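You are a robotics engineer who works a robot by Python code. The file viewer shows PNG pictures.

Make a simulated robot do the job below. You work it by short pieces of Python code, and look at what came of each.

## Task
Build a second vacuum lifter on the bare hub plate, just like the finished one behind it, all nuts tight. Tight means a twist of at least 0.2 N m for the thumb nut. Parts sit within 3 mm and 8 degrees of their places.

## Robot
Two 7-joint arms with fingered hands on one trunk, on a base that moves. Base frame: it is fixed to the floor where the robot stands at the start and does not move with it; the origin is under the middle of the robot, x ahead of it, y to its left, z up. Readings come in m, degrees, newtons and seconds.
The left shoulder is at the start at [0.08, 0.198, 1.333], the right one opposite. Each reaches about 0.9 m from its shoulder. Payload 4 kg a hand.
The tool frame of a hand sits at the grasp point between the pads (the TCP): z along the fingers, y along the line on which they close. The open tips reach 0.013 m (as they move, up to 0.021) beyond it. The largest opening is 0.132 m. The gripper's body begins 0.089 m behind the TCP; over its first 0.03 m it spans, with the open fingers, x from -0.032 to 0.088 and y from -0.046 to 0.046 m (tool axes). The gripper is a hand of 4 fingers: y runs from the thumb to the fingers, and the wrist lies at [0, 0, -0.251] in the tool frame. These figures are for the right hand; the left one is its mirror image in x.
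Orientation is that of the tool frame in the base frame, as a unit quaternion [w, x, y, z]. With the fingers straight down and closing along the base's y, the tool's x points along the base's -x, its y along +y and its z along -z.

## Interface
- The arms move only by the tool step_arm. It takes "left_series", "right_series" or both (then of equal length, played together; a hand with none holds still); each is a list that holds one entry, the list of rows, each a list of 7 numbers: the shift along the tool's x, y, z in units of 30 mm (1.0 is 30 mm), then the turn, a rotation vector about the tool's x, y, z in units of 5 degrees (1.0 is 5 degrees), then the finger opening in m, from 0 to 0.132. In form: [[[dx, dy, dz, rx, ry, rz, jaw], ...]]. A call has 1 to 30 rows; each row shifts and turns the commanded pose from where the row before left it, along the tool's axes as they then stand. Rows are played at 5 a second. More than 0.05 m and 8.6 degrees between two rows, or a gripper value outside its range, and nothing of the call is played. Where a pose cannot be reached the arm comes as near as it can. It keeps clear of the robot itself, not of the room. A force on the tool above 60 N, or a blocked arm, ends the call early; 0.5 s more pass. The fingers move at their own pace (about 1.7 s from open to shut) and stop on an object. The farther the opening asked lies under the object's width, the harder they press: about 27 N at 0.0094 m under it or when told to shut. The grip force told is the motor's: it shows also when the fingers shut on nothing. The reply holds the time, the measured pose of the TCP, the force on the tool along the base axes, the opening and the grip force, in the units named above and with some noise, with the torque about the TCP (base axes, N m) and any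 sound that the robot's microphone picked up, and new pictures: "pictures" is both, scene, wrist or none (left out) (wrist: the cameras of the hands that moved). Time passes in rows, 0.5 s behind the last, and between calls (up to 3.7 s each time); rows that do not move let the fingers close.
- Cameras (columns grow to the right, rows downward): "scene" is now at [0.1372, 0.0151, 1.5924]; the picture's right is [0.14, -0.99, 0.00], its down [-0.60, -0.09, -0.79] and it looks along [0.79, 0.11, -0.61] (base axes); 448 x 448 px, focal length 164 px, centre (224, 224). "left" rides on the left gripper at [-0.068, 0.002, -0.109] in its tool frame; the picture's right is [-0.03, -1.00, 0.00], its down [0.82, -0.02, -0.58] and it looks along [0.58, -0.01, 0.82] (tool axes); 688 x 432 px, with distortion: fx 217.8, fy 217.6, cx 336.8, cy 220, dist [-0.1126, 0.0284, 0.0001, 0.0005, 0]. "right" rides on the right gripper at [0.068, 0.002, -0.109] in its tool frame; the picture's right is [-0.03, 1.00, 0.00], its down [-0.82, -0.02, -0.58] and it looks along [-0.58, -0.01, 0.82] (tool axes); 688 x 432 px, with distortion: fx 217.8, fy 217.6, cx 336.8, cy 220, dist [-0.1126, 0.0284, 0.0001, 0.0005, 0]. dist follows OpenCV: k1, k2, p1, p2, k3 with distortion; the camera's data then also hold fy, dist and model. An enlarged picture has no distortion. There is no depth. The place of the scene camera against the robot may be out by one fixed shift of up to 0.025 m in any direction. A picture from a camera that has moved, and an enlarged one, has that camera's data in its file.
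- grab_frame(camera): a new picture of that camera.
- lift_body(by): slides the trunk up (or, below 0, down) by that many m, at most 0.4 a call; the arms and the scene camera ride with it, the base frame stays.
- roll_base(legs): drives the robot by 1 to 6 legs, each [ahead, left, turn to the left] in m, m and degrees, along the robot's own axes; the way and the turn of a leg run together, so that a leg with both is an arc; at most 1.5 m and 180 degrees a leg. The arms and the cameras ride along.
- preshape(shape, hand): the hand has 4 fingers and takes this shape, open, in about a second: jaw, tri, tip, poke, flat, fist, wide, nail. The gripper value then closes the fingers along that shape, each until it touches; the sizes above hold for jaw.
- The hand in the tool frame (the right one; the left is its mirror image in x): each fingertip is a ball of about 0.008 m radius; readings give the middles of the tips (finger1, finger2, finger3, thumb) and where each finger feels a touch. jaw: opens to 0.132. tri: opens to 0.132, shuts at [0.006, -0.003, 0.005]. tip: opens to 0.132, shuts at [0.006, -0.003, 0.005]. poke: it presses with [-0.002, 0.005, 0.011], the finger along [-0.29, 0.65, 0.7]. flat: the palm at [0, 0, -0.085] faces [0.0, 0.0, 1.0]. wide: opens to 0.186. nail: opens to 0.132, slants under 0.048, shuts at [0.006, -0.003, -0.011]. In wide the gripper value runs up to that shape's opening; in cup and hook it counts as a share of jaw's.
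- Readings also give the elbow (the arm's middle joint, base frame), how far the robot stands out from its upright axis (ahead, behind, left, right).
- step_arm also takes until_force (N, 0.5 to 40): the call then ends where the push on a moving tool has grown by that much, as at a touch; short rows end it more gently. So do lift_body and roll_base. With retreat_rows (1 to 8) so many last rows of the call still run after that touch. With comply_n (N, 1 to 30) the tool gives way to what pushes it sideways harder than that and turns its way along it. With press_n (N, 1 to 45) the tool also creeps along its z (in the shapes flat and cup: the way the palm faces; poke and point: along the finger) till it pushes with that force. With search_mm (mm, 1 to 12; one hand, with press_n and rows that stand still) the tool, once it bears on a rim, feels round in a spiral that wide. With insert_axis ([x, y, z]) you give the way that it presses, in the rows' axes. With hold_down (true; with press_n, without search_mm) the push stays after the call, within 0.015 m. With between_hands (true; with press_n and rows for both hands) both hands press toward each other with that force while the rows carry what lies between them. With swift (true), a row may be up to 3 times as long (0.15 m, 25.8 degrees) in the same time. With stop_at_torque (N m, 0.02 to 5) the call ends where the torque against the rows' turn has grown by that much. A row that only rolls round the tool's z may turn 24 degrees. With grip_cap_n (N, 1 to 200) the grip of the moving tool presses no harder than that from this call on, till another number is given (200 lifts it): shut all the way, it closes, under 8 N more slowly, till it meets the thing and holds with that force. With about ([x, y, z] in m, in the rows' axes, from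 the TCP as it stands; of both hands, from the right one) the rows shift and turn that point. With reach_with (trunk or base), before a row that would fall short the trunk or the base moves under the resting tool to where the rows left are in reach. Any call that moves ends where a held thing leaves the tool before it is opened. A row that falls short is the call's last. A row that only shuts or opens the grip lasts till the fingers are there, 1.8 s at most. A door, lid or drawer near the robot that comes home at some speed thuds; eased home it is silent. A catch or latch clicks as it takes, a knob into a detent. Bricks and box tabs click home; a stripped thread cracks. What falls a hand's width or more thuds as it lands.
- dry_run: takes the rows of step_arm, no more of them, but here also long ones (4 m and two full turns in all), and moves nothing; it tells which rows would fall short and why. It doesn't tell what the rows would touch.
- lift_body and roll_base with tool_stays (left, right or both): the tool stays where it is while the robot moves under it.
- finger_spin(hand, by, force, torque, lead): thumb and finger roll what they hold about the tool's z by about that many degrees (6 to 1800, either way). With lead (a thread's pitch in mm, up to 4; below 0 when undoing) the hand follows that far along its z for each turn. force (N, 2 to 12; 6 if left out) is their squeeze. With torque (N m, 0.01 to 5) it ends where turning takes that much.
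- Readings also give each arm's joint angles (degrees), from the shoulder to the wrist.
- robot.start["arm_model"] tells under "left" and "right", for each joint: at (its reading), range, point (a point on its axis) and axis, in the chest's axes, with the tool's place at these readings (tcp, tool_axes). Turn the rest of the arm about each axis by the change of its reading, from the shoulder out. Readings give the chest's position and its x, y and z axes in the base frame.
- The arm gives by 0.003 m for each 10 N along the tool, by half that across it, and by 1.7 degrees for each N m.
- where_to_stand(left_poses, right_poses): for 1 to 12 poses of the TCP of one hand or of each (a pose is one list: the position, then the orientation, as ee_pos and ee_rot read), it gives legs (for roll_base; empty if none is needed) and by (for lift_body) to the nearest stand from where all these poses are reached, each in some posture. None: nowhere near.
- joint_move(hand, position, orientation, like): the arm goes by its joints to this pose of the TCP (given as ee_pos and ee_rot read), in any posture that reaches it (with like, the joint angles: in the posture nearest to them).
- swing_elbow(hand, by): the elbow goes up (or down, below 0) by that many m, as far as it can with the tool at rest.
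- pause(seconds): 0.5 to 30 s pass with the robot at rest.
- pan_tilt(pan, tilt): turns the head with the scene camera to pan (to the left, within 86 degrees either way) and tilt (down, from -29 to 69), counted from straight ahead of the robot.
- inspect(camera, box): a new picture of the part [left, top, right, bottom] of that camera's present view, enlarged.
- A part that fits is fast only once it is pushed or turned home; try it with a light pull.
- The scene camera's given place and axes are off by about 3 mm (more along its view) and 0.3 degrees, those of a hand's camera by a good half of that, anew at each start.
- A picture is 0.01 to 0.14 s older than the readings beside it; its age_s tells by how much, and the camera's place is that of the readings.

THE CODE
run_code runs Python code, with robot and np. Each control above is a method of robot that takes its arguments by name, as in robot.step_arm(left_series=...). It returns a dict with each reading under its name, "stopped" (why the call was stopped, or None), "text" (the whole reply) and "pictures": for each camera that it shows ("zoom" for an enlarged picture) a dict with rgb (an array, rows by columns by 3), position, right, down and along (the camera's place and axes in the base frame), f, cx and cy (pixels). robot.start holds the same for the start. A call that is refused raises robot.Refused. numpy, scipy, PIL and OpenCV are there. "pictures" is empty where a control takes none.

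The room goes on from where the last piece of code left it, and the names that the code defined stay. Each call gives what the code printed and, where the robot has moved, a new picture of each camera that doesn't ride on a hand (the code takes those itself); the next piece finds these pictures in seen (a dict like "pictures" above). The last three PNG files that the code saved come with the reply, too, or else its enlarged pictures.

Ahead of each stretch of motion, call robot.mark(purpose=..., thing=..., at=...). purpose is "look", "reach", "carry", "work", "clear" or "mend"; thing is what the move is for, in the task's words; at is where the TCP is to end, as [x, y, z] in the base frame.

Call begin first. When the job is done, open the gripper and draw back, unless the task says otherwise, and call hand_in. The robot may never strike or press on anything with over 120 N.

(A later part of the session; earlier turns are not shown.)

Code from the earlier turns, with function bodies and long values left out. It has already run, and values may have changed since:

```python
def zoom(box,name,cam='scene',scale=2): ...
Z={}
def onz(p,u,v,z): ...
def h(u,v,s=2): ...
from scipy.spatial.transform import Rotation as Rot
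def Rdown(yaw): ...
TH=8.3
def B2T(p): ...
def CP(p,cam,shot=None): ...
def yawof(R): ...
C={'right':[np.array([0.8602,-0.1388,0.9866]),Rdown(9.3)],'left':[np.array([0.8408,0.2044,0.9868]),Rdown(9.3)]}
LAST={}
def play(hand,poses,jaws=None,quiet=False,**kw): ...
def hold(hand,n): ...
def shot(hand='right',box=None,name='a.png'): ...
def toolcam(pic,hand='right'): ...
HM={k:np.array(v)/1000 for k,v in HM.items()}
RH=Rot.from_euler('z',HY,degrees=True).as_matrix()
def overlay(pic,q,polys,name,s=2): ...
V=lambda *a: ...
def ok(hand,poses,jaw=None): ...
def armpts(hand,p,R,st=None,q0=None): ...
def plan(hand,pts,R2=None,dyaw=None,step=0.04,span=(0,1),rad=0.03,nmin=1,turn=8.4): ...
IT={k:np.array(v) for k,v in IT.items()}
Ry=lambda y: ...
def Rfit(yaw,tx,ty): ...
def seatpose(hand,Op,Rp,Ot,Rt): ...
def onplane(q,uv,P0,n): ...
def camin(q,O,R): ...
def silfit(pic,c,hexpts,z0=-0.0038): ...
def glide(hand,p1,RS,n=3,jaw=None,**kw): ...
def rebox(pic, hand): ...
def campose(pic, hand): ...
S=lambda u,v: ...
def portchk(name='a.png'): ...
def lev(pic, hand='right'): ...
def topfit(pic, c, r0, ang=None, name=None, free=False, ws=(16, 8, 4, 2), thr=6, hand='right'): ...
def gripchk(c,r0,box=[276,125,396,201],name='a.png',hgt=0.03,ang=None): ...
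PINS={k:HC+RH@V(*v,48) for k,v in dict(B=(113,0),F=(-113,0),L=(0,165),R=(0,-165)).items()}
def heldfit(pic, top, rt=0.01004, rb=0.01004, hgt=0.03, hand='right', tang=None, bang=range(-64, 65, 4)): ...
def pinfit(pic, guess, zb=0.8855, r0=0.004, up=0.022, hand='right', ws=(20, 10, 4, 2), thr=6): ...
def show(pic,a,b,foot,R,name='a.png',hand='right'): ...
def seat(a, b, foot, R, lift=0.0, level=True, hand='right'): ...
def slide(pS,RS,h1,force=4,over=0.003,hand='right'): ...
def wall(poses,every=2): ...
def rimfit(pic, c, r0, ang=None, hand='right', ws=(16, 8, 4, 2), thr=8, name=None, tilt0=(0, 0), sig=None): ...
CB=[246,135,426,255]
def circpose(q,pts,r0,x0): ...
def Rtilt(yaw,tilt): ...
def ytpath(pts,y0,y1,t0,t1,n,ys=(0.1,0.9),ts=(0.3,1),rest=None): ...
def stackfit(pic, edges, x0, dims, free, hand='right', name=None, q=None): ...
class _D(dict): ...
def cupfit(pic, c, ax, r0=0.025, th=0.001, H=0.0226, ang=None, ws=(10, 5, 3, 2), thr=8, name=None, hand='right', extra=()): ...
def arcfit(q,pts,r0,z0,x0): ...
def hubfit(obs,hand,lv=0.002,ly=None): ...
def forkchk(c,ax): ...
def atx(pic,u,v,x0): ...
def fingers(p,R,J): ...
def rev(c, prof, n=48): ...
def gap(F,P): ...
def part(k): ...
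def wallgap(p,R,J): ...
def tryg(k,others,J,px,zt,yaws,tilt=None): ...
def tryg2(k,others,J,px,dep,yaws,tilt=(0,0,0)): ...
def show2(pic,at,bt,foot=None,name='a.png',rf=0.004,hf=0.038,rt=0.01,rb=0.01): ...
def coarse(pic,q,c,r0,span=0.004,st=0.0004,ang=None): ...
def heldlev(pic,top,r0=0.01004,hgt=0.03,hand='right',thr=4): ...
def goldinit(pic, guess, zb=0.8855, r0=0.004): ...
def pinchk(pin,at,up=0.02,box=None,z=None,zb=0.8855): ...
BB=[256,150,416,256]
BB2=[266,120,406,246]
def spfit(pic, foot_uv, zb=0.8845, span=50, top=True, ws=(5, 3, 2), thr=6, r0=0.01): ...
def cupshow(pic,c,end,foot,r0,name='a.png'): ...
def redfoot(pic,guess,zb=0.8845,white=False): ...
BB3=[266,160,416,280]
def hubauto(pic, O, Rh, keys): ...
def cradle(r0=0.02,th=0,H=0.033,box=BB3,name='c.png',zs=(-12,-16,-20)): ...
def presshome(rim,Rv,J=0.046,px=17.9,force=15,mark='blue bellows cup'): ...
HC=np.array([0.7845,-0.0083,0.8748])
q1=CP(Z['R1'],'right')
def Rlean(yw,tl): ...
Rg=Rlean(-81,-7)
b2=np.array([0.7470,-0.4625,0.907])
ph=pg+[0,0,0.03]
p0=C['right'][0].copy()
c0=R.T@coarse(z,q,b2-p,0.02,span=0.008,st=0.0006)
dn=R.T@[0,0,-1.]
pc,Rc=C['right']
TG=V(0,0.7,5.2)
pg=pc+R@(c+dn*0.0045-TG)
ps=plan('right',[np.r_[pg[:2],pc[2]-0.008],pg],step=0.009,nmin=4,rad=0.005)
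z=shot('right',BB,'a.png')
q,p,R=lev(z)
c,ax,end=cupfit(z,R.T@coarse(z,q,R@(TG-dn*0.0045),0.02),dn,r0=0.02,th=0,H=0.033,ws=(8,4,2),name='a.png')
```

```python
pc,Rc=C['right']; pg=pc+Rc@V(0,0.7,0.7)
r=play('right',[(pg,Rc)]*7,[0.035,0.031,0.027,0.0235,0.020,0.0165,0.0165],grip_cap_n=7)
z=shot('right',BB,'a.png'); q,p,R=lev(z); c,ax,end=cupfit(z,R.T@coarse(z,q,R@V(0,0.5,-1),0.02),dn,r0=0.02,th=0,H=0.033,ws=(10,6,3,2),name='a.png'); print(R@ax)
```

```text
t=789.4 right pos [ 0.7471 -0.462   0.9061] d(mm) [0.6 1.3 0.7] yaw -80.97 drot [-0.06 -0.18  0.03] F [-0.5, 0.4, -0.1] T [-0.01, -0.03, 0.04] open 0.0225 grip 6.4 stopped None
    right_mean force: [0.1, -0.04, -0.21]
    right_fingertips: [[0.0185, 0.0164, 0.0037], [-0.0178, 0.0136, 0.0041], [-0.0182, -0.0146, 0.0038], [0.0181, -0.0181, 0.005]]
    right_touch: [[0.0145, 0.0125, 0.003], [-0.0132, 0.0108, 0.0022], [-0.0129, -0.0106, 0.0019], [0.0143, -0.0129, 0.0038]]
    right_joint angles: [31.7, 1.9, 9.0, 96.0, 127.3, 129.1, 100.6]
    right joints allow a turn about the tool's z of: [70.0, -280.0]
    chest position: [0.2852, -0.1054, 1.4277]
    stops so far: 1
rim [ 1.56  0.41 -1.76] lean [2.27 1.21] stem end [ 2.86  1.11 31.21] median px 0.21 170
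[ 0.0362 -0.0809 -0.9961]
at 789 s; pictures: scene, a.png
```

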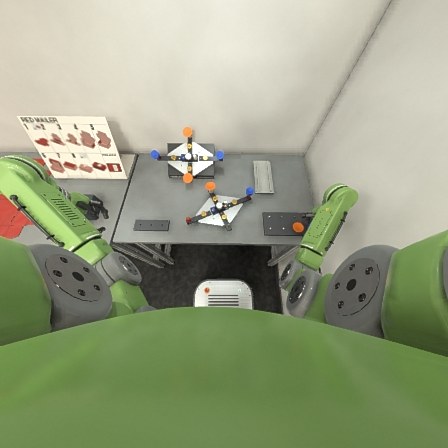

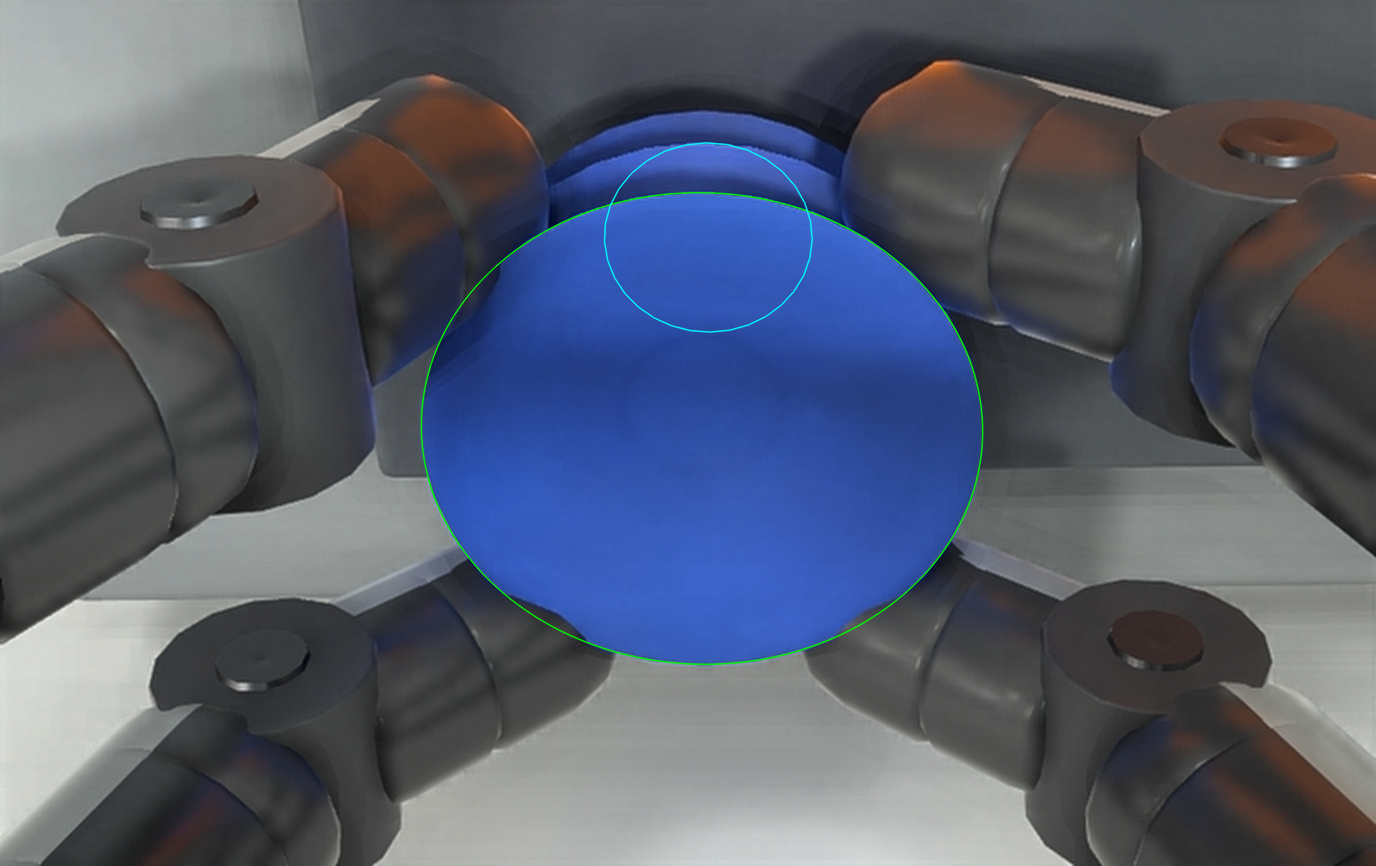

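```python
p0,R0=C['right']; p0=p0.copy()
def upright(yw,ax): return Rdown(yw)@Rot.from_rotvec(np.cross(ax,[0,0,1.])).as_matrix()
Rp=upright(30,ax); print(Rp@ax)
pS=PINS['L']-[0,0,0.008]-Rp@end; ph=pS+[0,0,0.008+0.010]
robot.mark(purpose='carry',thing='second blue bellows cup onto the pin of the left long arm',at=[float(x) for x in pS])
ps0=[(p0+[0,0.04*dz,dz],R0) for dz in (0.002,0.007,0.015)]; C['right']=[ps0[-1][0],R0]
ps=ps0+plan('right',[p0+[0,0.01,0.055],[0.735,-0.3,0.982],[0.70,0.09,0.98],ph],Rp,dyaw=30-yawof(R0),step=0.042,span=(0.2,0.93),rad=0.02); C['right']=[p0,R0]
print(len(ps),ok('right',ps)); wall(ps,3)
r=play('right',ps+[ps[-1]],0.0165)
Z['B8']=shot('right',None,'b.png')
z=shot('right',BB2,'a.png'); c,ax,end=cupfit(z,c,ax,r0=0.02,th=0,H=0.033,ws=(10,6,3,2),name='a.png')
```

```text
[-0. -0. -1.]
24 True
joints to wall [np.float64(0.072), np.float64(0.075), np.float64(0.143), np.float64(0.238), np.float64(0.267), np.float64(0.264), np.float64(0.274), np.float64(0.274), np.float64(0.274)] last [[ 0.395 -0.288  1.528]
 [ 0.395 -0.288  1.428]
 [ 0.433 -0.233  1.274]
 [ 0.51  -0.121  1.168]
 [ 0.569 -0.036  1.159]
 [ 0.683  0.128  1.215]
 [ 0.686  0.128  1.145]] [-46.  24.  16.  66. 130. 131.  67.]
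t=795.7 right pos [0.6931 0.1309 0.9656] d(mm) [-0.9  2.4  1.5] yaw 30.13 drot [-0.18 -0.19  0.15] F [-0.1, -0.9, -0.6] T [-0.02, 0.0, 0.01] open 0.0217 grip 6.7 stopped None
    right_fingertips: [[0.0185, 0.015, 0.0035], [-0.0172, 0.0136, 0.0041], [-0.0182, -0.0146, 0.0038], [0.0178, -0.0161, 0.0045]]
    right_touch: [[0.0153, 0.0124, 0.0021], [-0.0133, 0.0105, 0.0021], [-0.0138, -0.0119, 0.0018], [0.015, -0.014, 0.0031]]
    right_joint angles: [-46.3, 22.6, 17.8, 64.6, 130.6, 130.0, 67.9]
    right joints allow a turn about the tool's z of: [100.0, -250.0]
    chest position: [0.2848, -0.1036, 1.4335]
    stops so far: 1
rim [ 1.06 -0.38 -2.63] lean [2.88 0.4 ] stem end [ 2.72 -0.15 30.33] median px 0.18 154
at 796 s; pictures: scene, b.png, a.png
```

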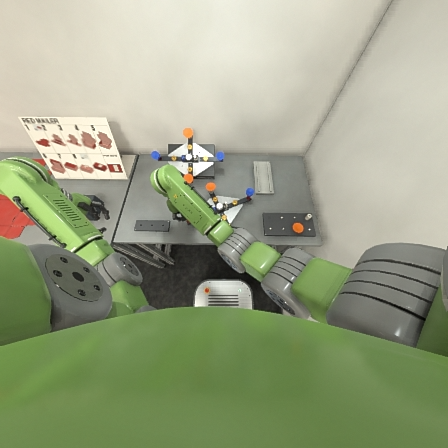

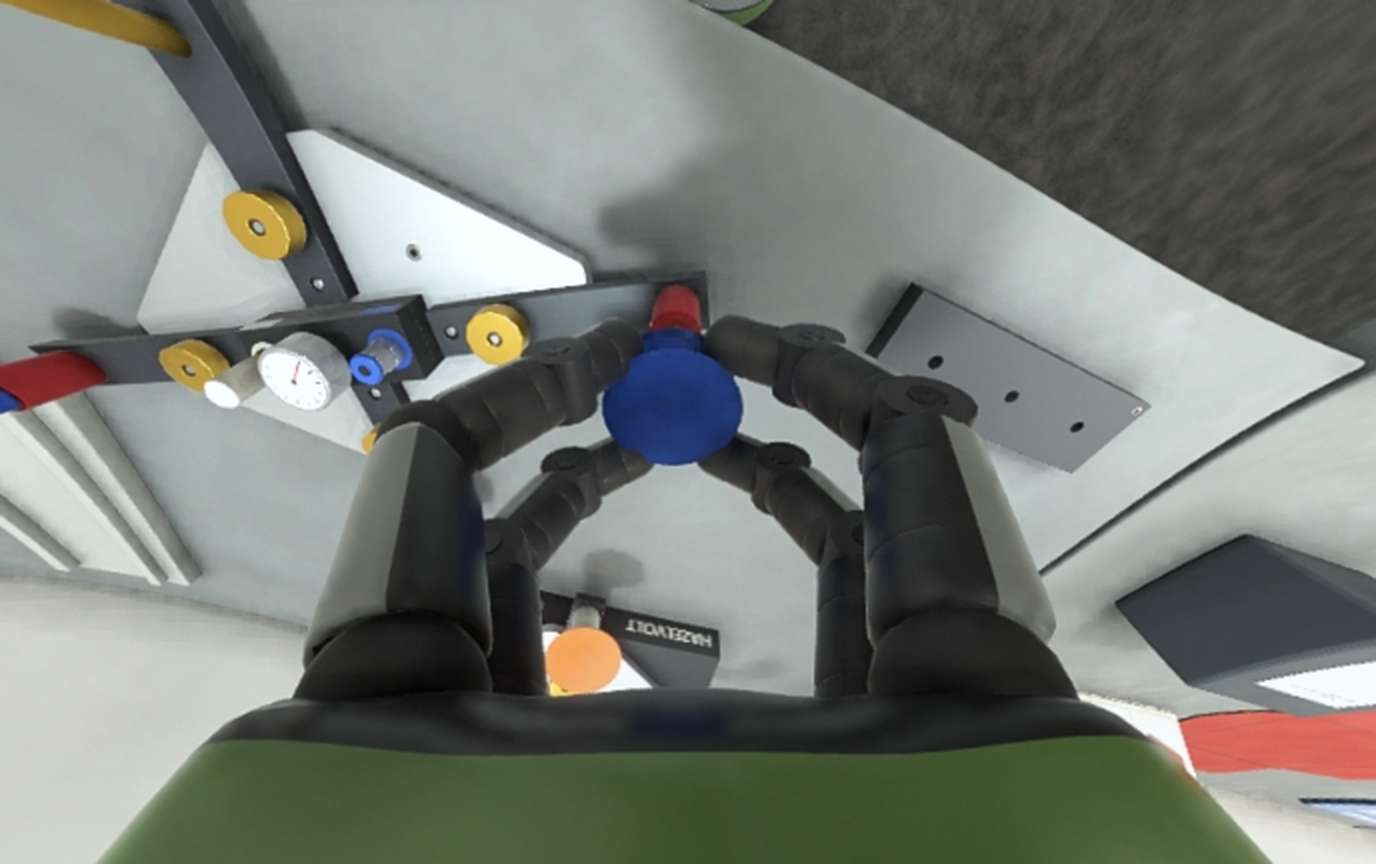

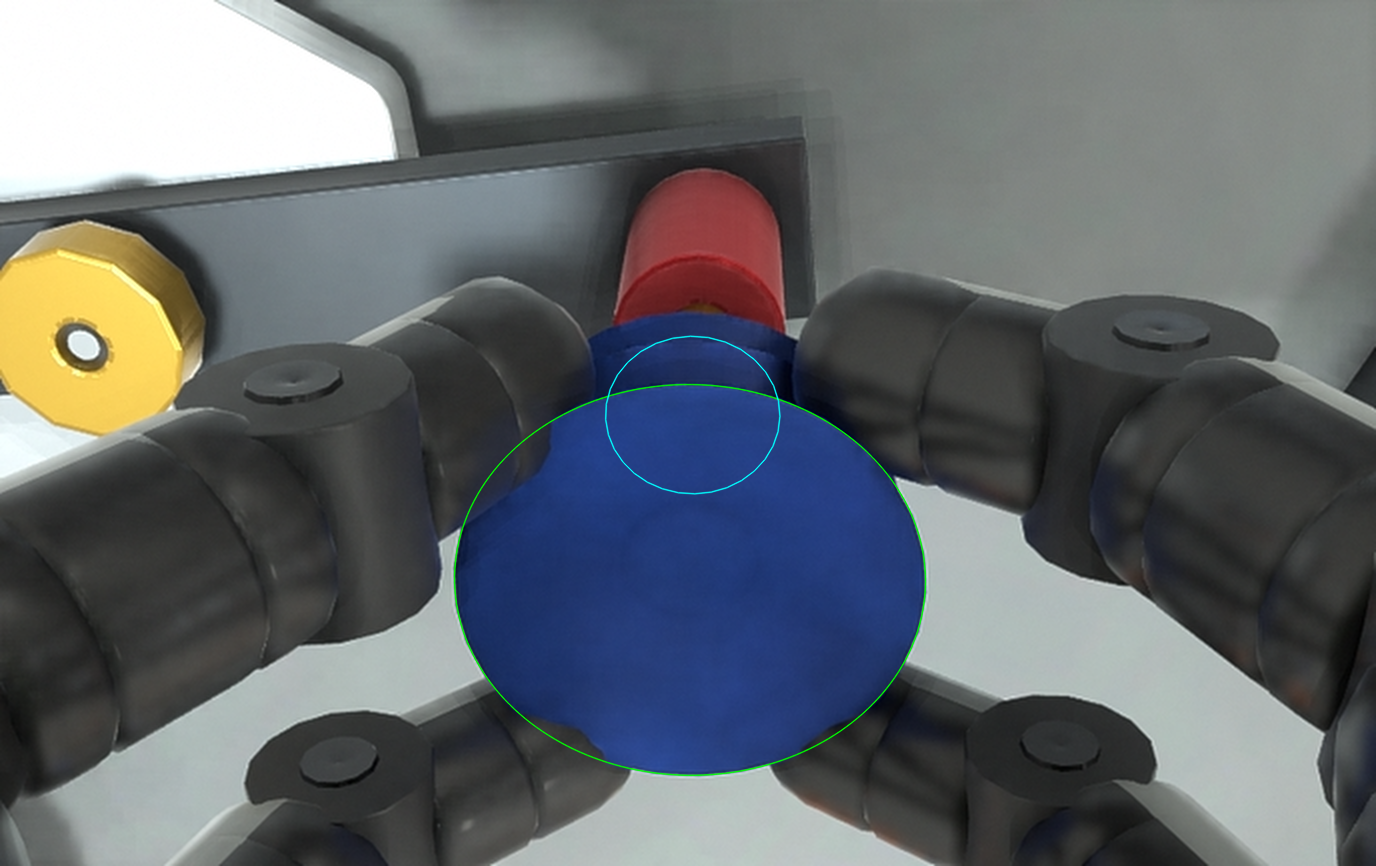

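```python
MR={'s':0.0022,'p':0.0019,'c':0.0047}
def marks(box,keys,O=None,Rh=None,name='b.png'):
    y=shot('right',box,name); p,R=campose(y,'right')
    if O is None: O=R.T@(HC-p); Rh=R.T@RH
    else: O=R.T@(O-p); Rh=R.T@Rh
    obs=hubauto(y,O,Rh,[(k,MR['c' if k.startswith('scr') else k[0]]) for k in keys]); O,Rh=hubfit(obs,'right')
    overlay(y,camin(toolcam(y),O,Rh),[([HM[k]],(255,0,0)) for k in keys],name); return O,Rh,p,R
def aim(z,c,end,O,Rh,guess,r0=0.02,span=60):
    p,R=campose(z,'right'); zb=(p+R@(O+Rh@V(*guess,10)))[2]; g=p+R@(O+Rh@V(*guess,10))
    foot,q,p,R=spfit(z,redfoot(z,g,zb),zb=zb,span=span,top=False); cupshow(z,c,end,foot,r0)
    print('foot in hub',Rh.T@(R.T@foot-O)*1000,'stem end in hub',Rh.T@(end-O)*1000); return foot,p,R
LB=[105,95,275,200]
O,Rh,p,R=marks(LB,['sL','pL','scrF','sF','pF']); foot,p,R=aim(z,c,end,O,Rh,(-1,165))
```

```text
hub world [ 0.7861 -0.0084  0.8753] yaw,tilt [33.27  0.01  0.01] rms 0.68
foot world [0.6932 0.1281 0.8853]
stem end to pin top (mm) [  0.27   0.42 -11.64] lean [-0.02 -1.21]
foot in hub [ -2.7616 165.1209  10.    ] stem end in hub [ -3.218  164.9284  59.6434]
at 796 s; pictures: b.png, a.png
```

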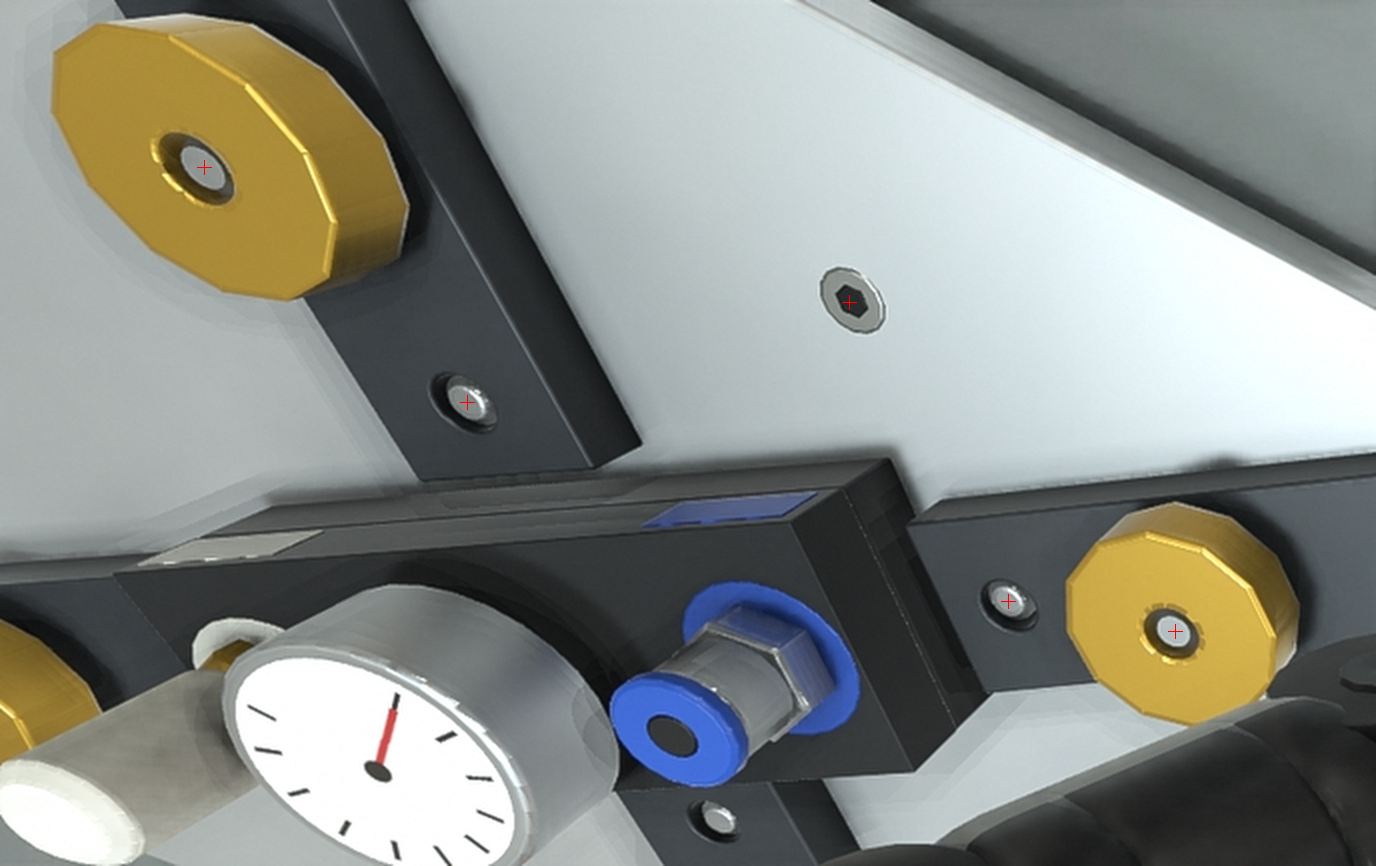

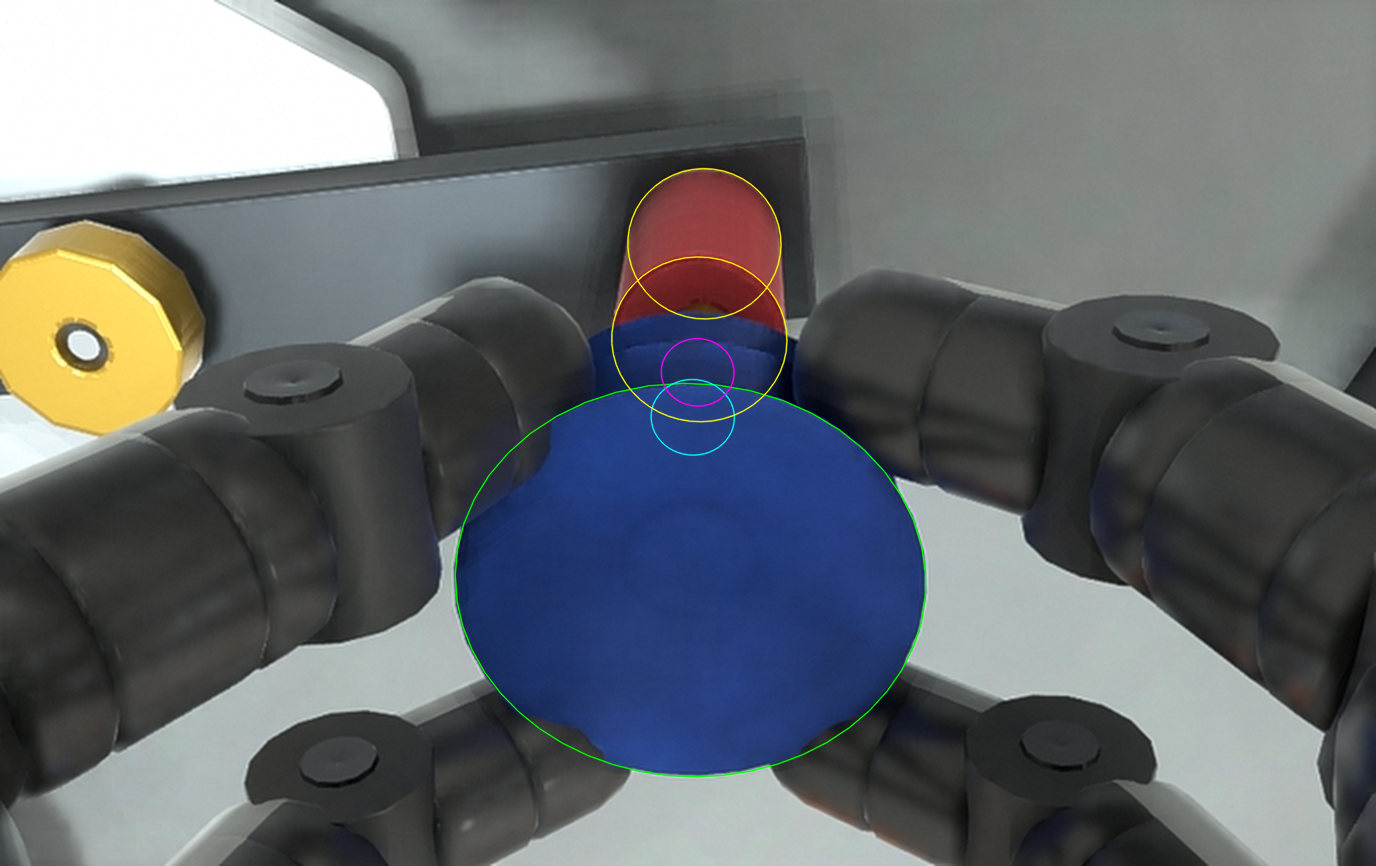

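```python
HW=(p+R@O,R@Rh); pS,RS=seat(c,end,foot,R,lift=0.030)
ps=plan('right',[pS+[0,0,0.0105]],RS,step=0.005,nmin=3); r=play('right',ps+[ps[-1]]*2)
z=shot('right',BB2,'a.png'); c,ax,end=cupfit(z,c,ax,r0=0.02,th=0,H=0.033,ws=(6,3,2))
O,Rh,p,R=marks(LB,['sL','pL','scrF','sF','pF'],*HW); foot,p,R=aim(z,c,end,O,Rh,(-2.7,165))
```

```text
t=797.9 right pos [0.6949 0.1294 0.9559] d(mm) [0.6 1.1 0.9] yaw 30.03 drot [-0.28 -0.34  0.07] F [0.4, 0.4, -0.4] T [0.01, 0.0, -0.03] open 0.0215 grip 7.2 stopped None
    right_mean force: [0.04, 0.02, -0.37]
    right_fingertips: [[0.0185, 0.015, 0.0035], [-0.0172, 0.0136, 0.0041], [-0.0182, -0.0146, 0.0038], [0.0179, -0.0165, 0.0036]]
    right_touch: [[0.0144, 0.0119, 0.0019], [-0.0134, 0.0089, 0.0015], [-0.0137, -0.0124, 0.0011], [0.0139, -0.0138, 0.0031]]
    right_joint angles: [-45.9, 22.1, 16.6, 65.4, 133.2, 126.7, 69.8]
    right joints allow a turn about the tool's z of: [100.0, -250.0]
    chest position: [0.285, -0.1035, 1.4335]
    stops so far: 1
rim [ 1.07 -0.35 -2.69] lean [2.42 0.61] stem end [ 2.46 -0.   30.28] median px 0.2 155
hub world [ 0.7846 -0.0096  0.8761] yaw,tilt [33.28 -0.01  0.  ] rms 0.74
foot world [0.6914 0.1272 0.8861]
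stem end to pin top (mm) [-1.52  0.06 -2.76] lean [0.46 0.27]
foot in hub [ -2.81   165.4299  10.0001] stem end in hub [ -1.5802 164.5415  50.7648]
at 798 s; pictures: scene, b.png, a.png
```

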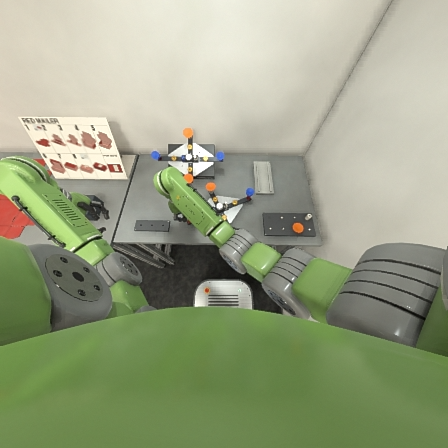

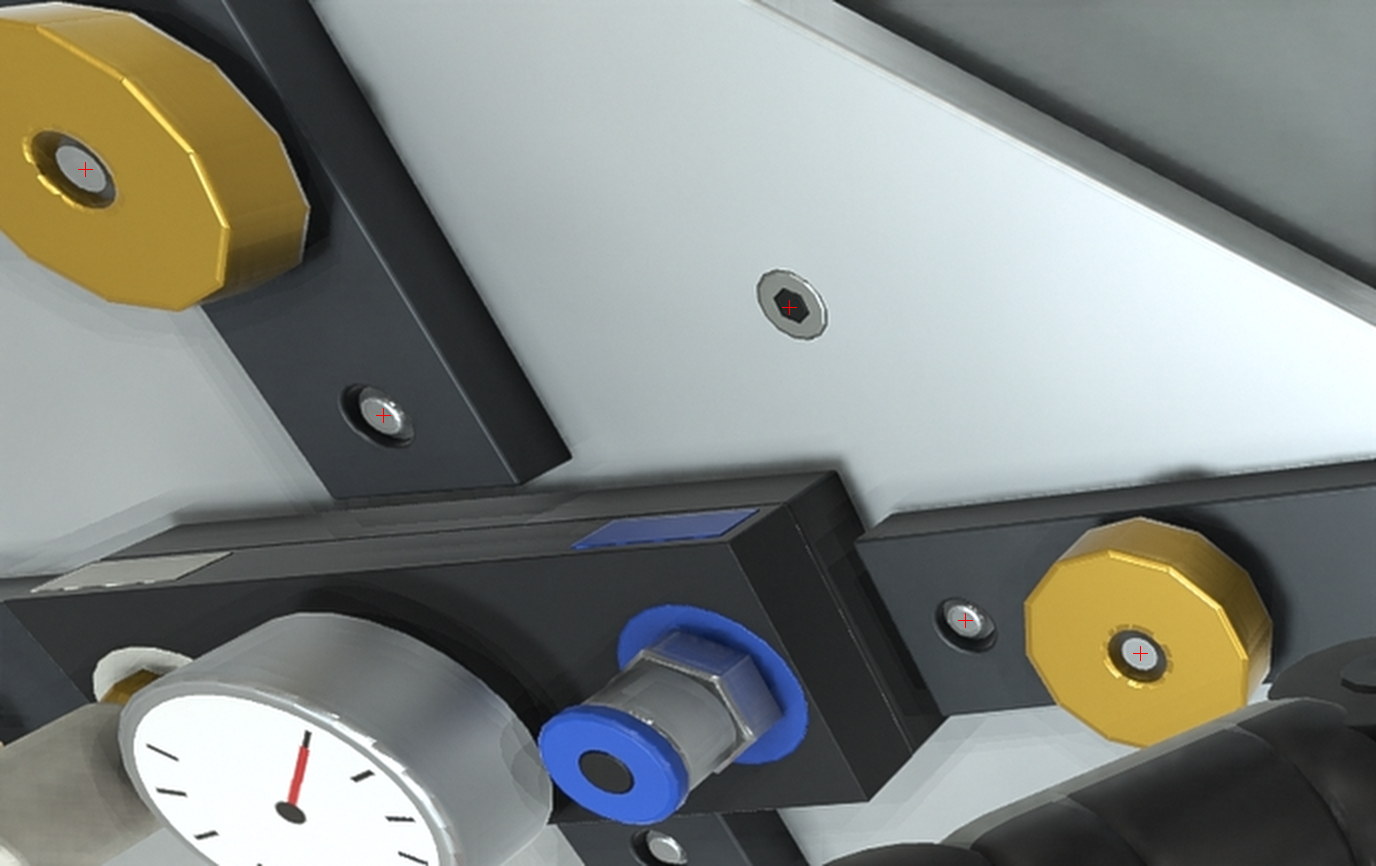

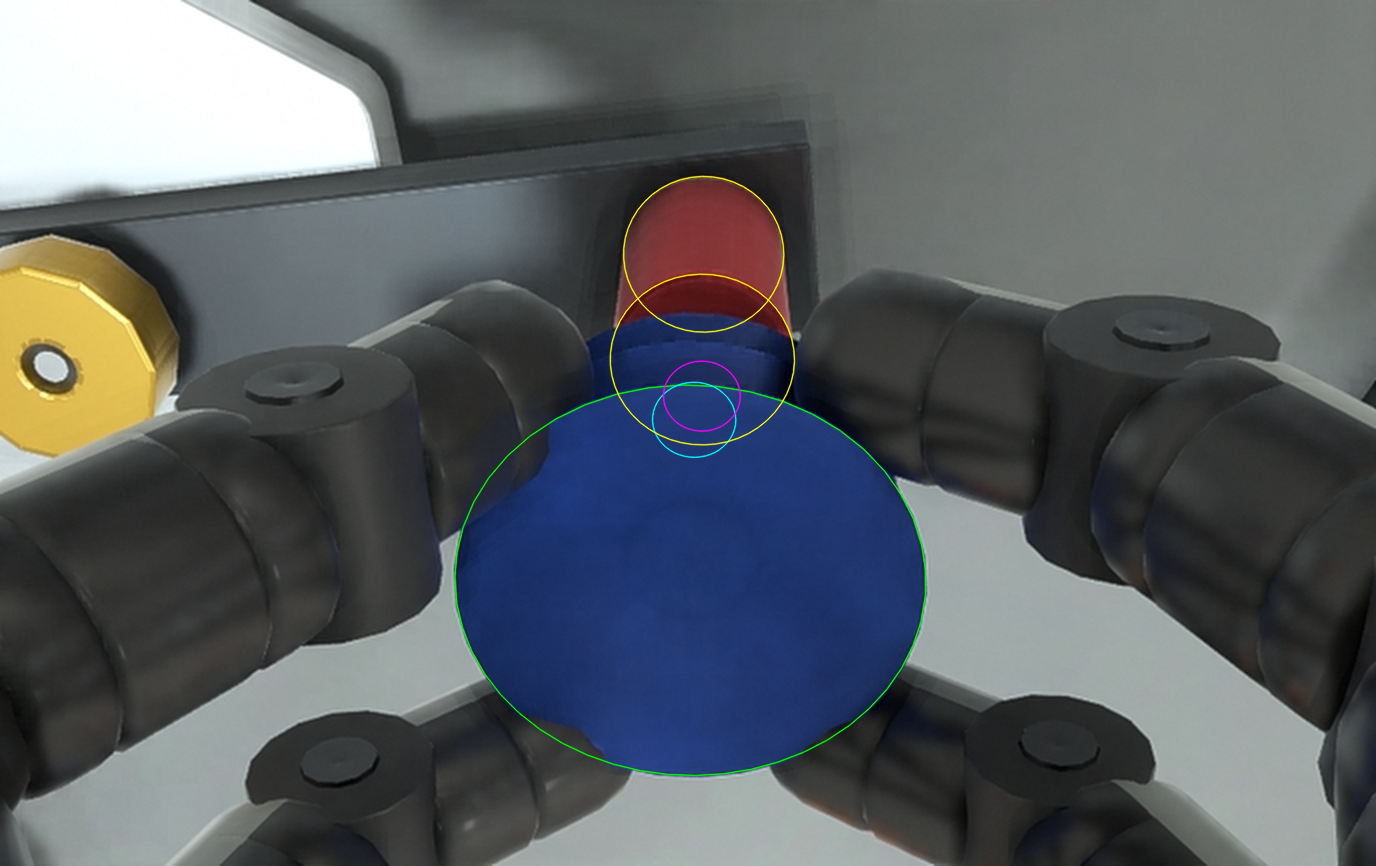

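```python
def trim_and_drop(box,keys,guess,r0,th,H,cbox,J=None,tol=0.0007,force=2.5,ang=None):
    global c,ax,end,O,Rh,foot,p,R,z,HW
    for i in range(3):
        d=foot+[0,0,0.038]-R@end
        if np.linalg.norm(d[:2])<tol: break
        pc,Rc=C['right']; dz=min(0,d[2]+0.0018)*0.6; p1=pc+np.r_[d[:2]*0.75,dz]; HW=(p+R@O,R@Rh)
        r=play('right',[(p1,Rc)]*2,J,quiet=True)
        z=shot('right',cbox,'a.png'); c,ax,end=cupfit(z,c,ax,r0=r0,th=th,H=H,ws=(6,3,2),ang=ang)
        O,Rh,p,R=marks(box,keys,*HW); foot,p,R=aim(z,c,end,O,Rh,guess,r0=r0)
    else: print('not within tolerance'); return None
    pc,Rc=C['right']; pS=pc+np.r_[d[:2]*0.5,d[2]-0.008]; n=int(np.ceil((pc[2]-pS[2]+0.002)/0.002))
    ps=[(np.r_[pS[:2],pc[2]+(pS[2]-0.002-pc[2])*(i+1)/n],Rc) for i in range(n)]; z0=LAST['r']['right_ee_pos'][2]
    r=play('right',ps+[ps[-1]],J,until_force=force); print('went down',round((z0-r['right_ee_pos'][2])*1000,1),'of',round((pc[2]-pS[2])*1000,1))
    if r['stopped']: C['right']=[np.r_[pS[:2],r['right_ee_pos'][2]],Rc]
    return r
r=trim_and_drop(LB,['sL','pL','scrF','sF','pF'],(-2.7,165),0.02,0,0.033,BB2)
z=shot('right',BB2,'c.png')
```

```text
rim [ 1.15 -0.39 -2.62] lean [2.11 0.71] stem end [ 2.37  0.02 30.36] median px 0.21 155
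hub world [ 0.784  -0.0077  0.876 ] yaw,tilt [33.31  0.01  0.01] rms 0.68
foot world [0.6911 0.1287 0.886 ]
stem end to pin top (mm) [-0.92 -0.18 -1.28] lean [0.72 0.55]
foot in hub [ -2.7013 164.9986  10.    ] stem end in hub [ -1.8312 164.6554  49.2839]
rim [ 1.19 -0.36 -2.56] lean [2.68 0.58] stem end [ 2.73 -0.02 30.4 ] median px 0.2 160
hub world [ 0.7845 -0.0082  0.8763] yaw,tilt [33.27  0.01  0.01] rms 0.73
foot world [0.6916 0.1283 0.8863]
stem end to pin top (mm) [ 0.29  0.18 -1.61] lean [0.26 0.2 ]
foot in hub [ -2.7462 165.0355  10.    ] stem end in hub [ -3.0868 165.049   49.6112]
t=801.6 right pos [0.693  0.1314 0.9439] d(mm) [0.4 3.1 1.1] yaw 30.03 drot [-0.28 -0.34  0.07] F [0.2, -1.3, 1.1] T [-0.02, -0.01, 0.03] open 0.0214 grip 5.1 stopped None
    right_fingertips: [[0.0184, 0.0165, 0.0036], [-0.0172, 0.0136, 0.0041], [-0.0182, -0.0146, 0.0038], [0.0187, -0.0165, 0.004]]
    right_touch: [[0.0156, 0.0105, 0.0023], [-0.0128, 0.01, 0.0023], [-0.0142, -0.012, 0.0024], [0.0152, -0.0138, 0.0025]]
    right_joint angles: [-46.1, 22.6, 14.9, 64.7, 135.0, 123.8, 71.9]
    right joints allow a turn about the tool's z of: [100.0, -250.0]
    chest position: [0.2848, -0.1037, 1.4335]
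    stops so far: 1
went down 11.3 of 9.6
at 802 s; pictures: scene, b.png, a.png, c.png
```

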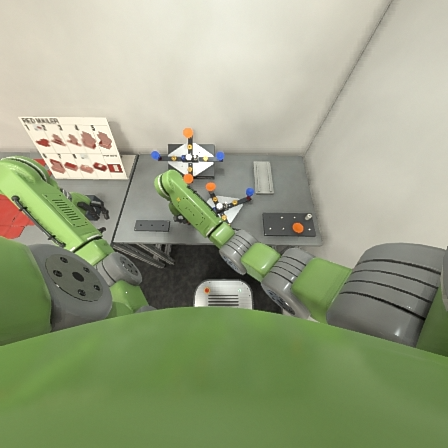

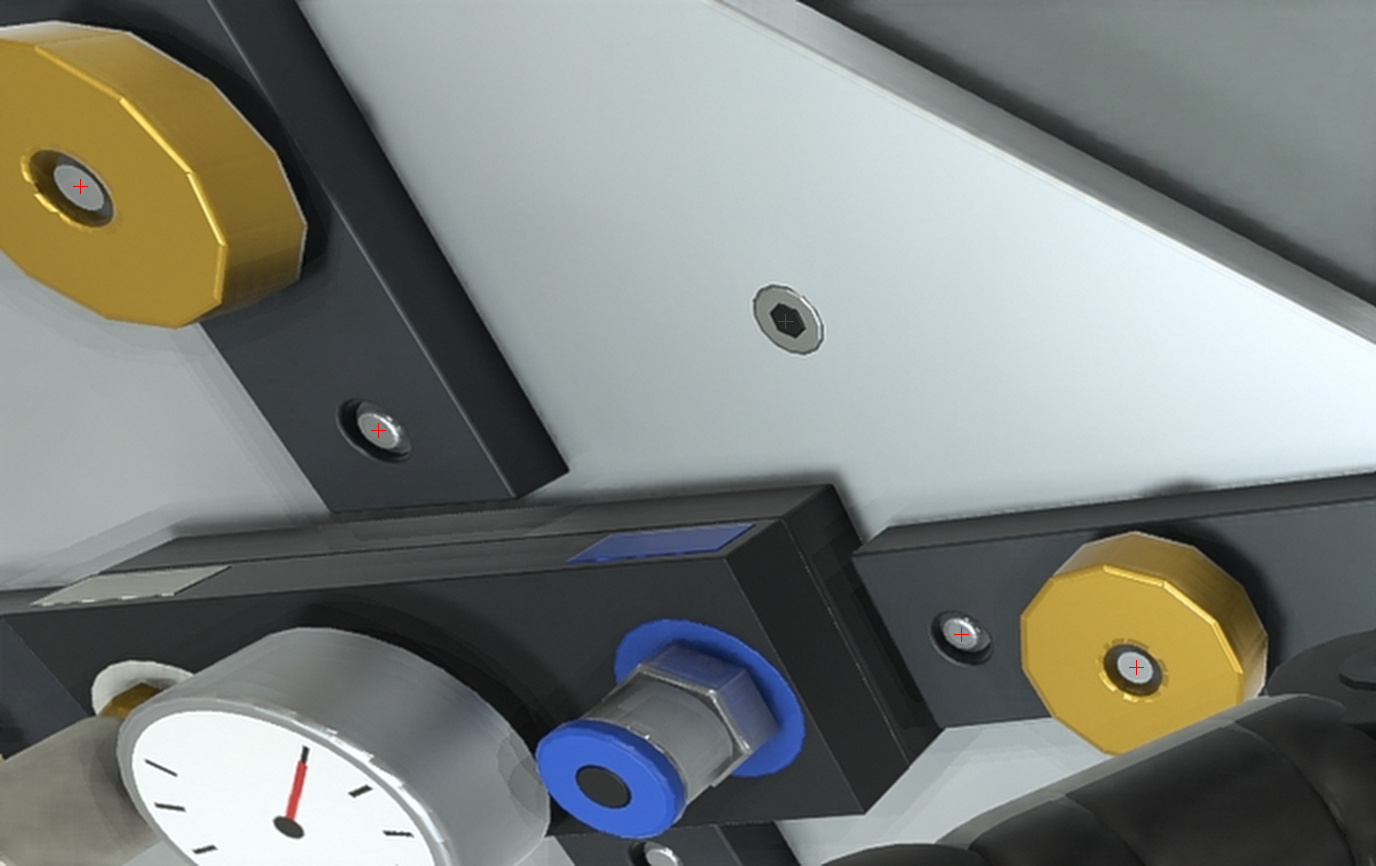

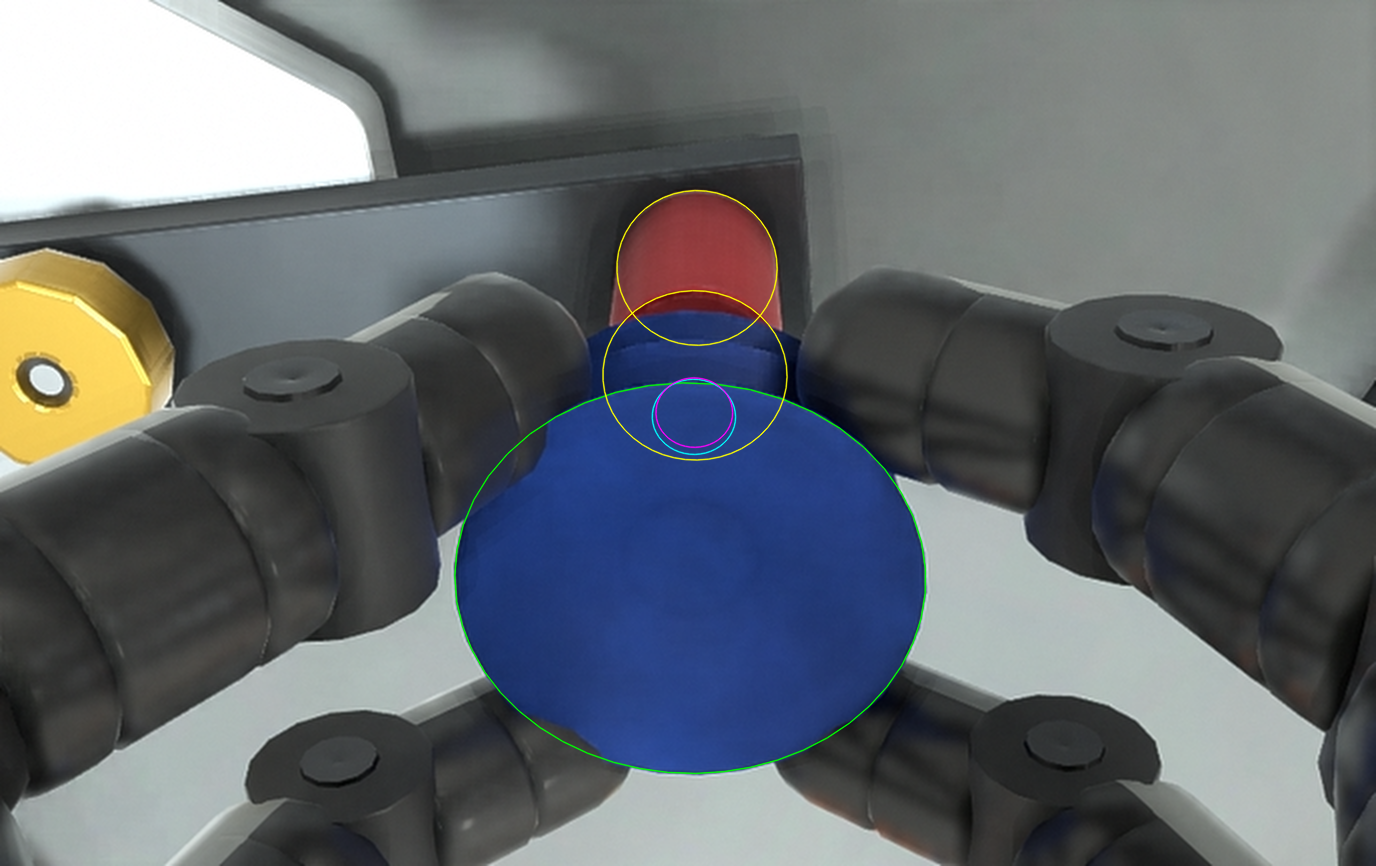

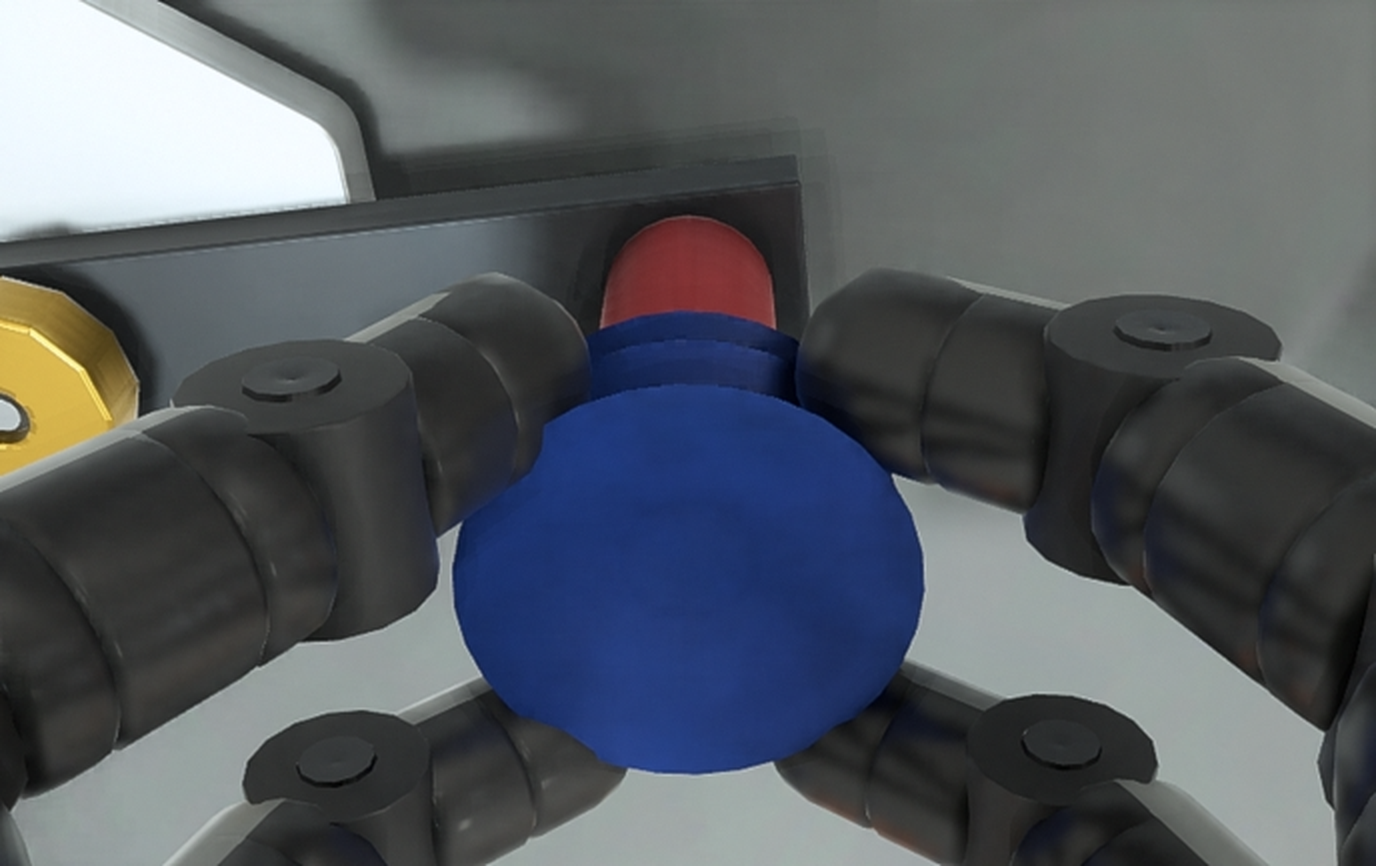

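```python
print(BB,BB2,BB3,CB,LB, c,ax,end)
z=shot('right',BB3,'a.png')
c,ax,end=cupfit(z,c,ax,r0=0.02,th=0,H=0.033)
p,R=campose(z,'right')
print('rim world',p+R@c,'end',p+R@end, 'ax',R@ax)
print(LAST['r']['text'])
y=shot('right',[176,60,526,360],'b.png')
```

```text
[256, 150, 416, 256] [266, 120, 406, 246] [266, 160, 416, 280] [246, 135, 426, 255] [105, 95, 275, 200] [ 0.0012 -0.0004 -0.0026] [0.0467 0.0101 0.9989] [ 0.0027 -0.      0.0304]
rim [ 1.16 -0.48 -2.77] lean [ 3.25 -0.22] stem end [ 3.04 -0.61 30.18] median px 0.21 160
rim world [0.6925 0.1298 0.9469] end [0.6926 0.1293 0.9139] ax [ 0.0034 -0.0151 -0.9999]
t: 801.6
left_ee_pos: [0.5517, 0.3926, 1.0819]
left_ee_rot: [0.001, 0.766, -0.643, 0.005]
left_ft_force: [-0.5, -0.3, -0.1]
left_ft_torque: [0.02, 0.02, 0.01]
left_opening: 0.0306
left_grasp_force: 0.1
left_shape: jaw
left_fingertips: [[-0.0178, 0.0228, 0.0049], [0.0178, 0.0232, 0.0045], [0.0189, -0.0223, 0.0048], [-0.0177, -0.0226, 0.0051]]
left_joint angles: [43.6, -31.8, 90.3, 57.5, 113.0, 156.7, -110.3]
left_elbow: [0.3743, 0.1657, 1.2336]
right_ee_pos: [0.693, 0.1314, 0.9439]
right_ee_rot: [0.027, -0.259, 0.965, 0.002]
right_ft_force: [0.2, -1.3, 1.1]
right_ft_torque: [-0.02, -0.01, 0.03]
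right_opening: 0.0214
right_grasp_force: 5.1
right_shape: jaw
right_fingertips: [[0.0184, 0.0165, 0.0036], [-0.0172, 0.0136, 0.0041], [-0.0182, -0.0146, 0.0038], [0.0187, -0.0165, 0.004]]
right_touch: [[0.0156, 0.0105, 0.0023], [-0.0128, 0.01, 0.0023], [-0.0142, -0.012, 0.0024], [0.0152, -0.0138, 0.0025]]
right_joint angles: [-46.1, 22.6, 14.9, 64.7, 135.0, 123.8, 71.9]
right_elbow: [0.5055, -0.1268, 1.168]
right joints allow a turn about the tool's z of: [100.0, -250.0]
trunk travel left (down, up): [-0.842, -0.003]
robot x, y, heading: [0.2842, -0.1049, 9.1]
stands out: [0.487, 0.275, 0.544, 0.292]
chest position: [0.2848, -0.1037, 1.4335]
chest axes: [[0.9869, 0.1615, -0.0016], [-0.1616, 0.9869, -0.0014], [0.0013, 0.0017, 1.0]]
head pan, tilt: [0.0, 66.0]
stops so far: 1
at 802 s; pictures: a.png, b.png
```

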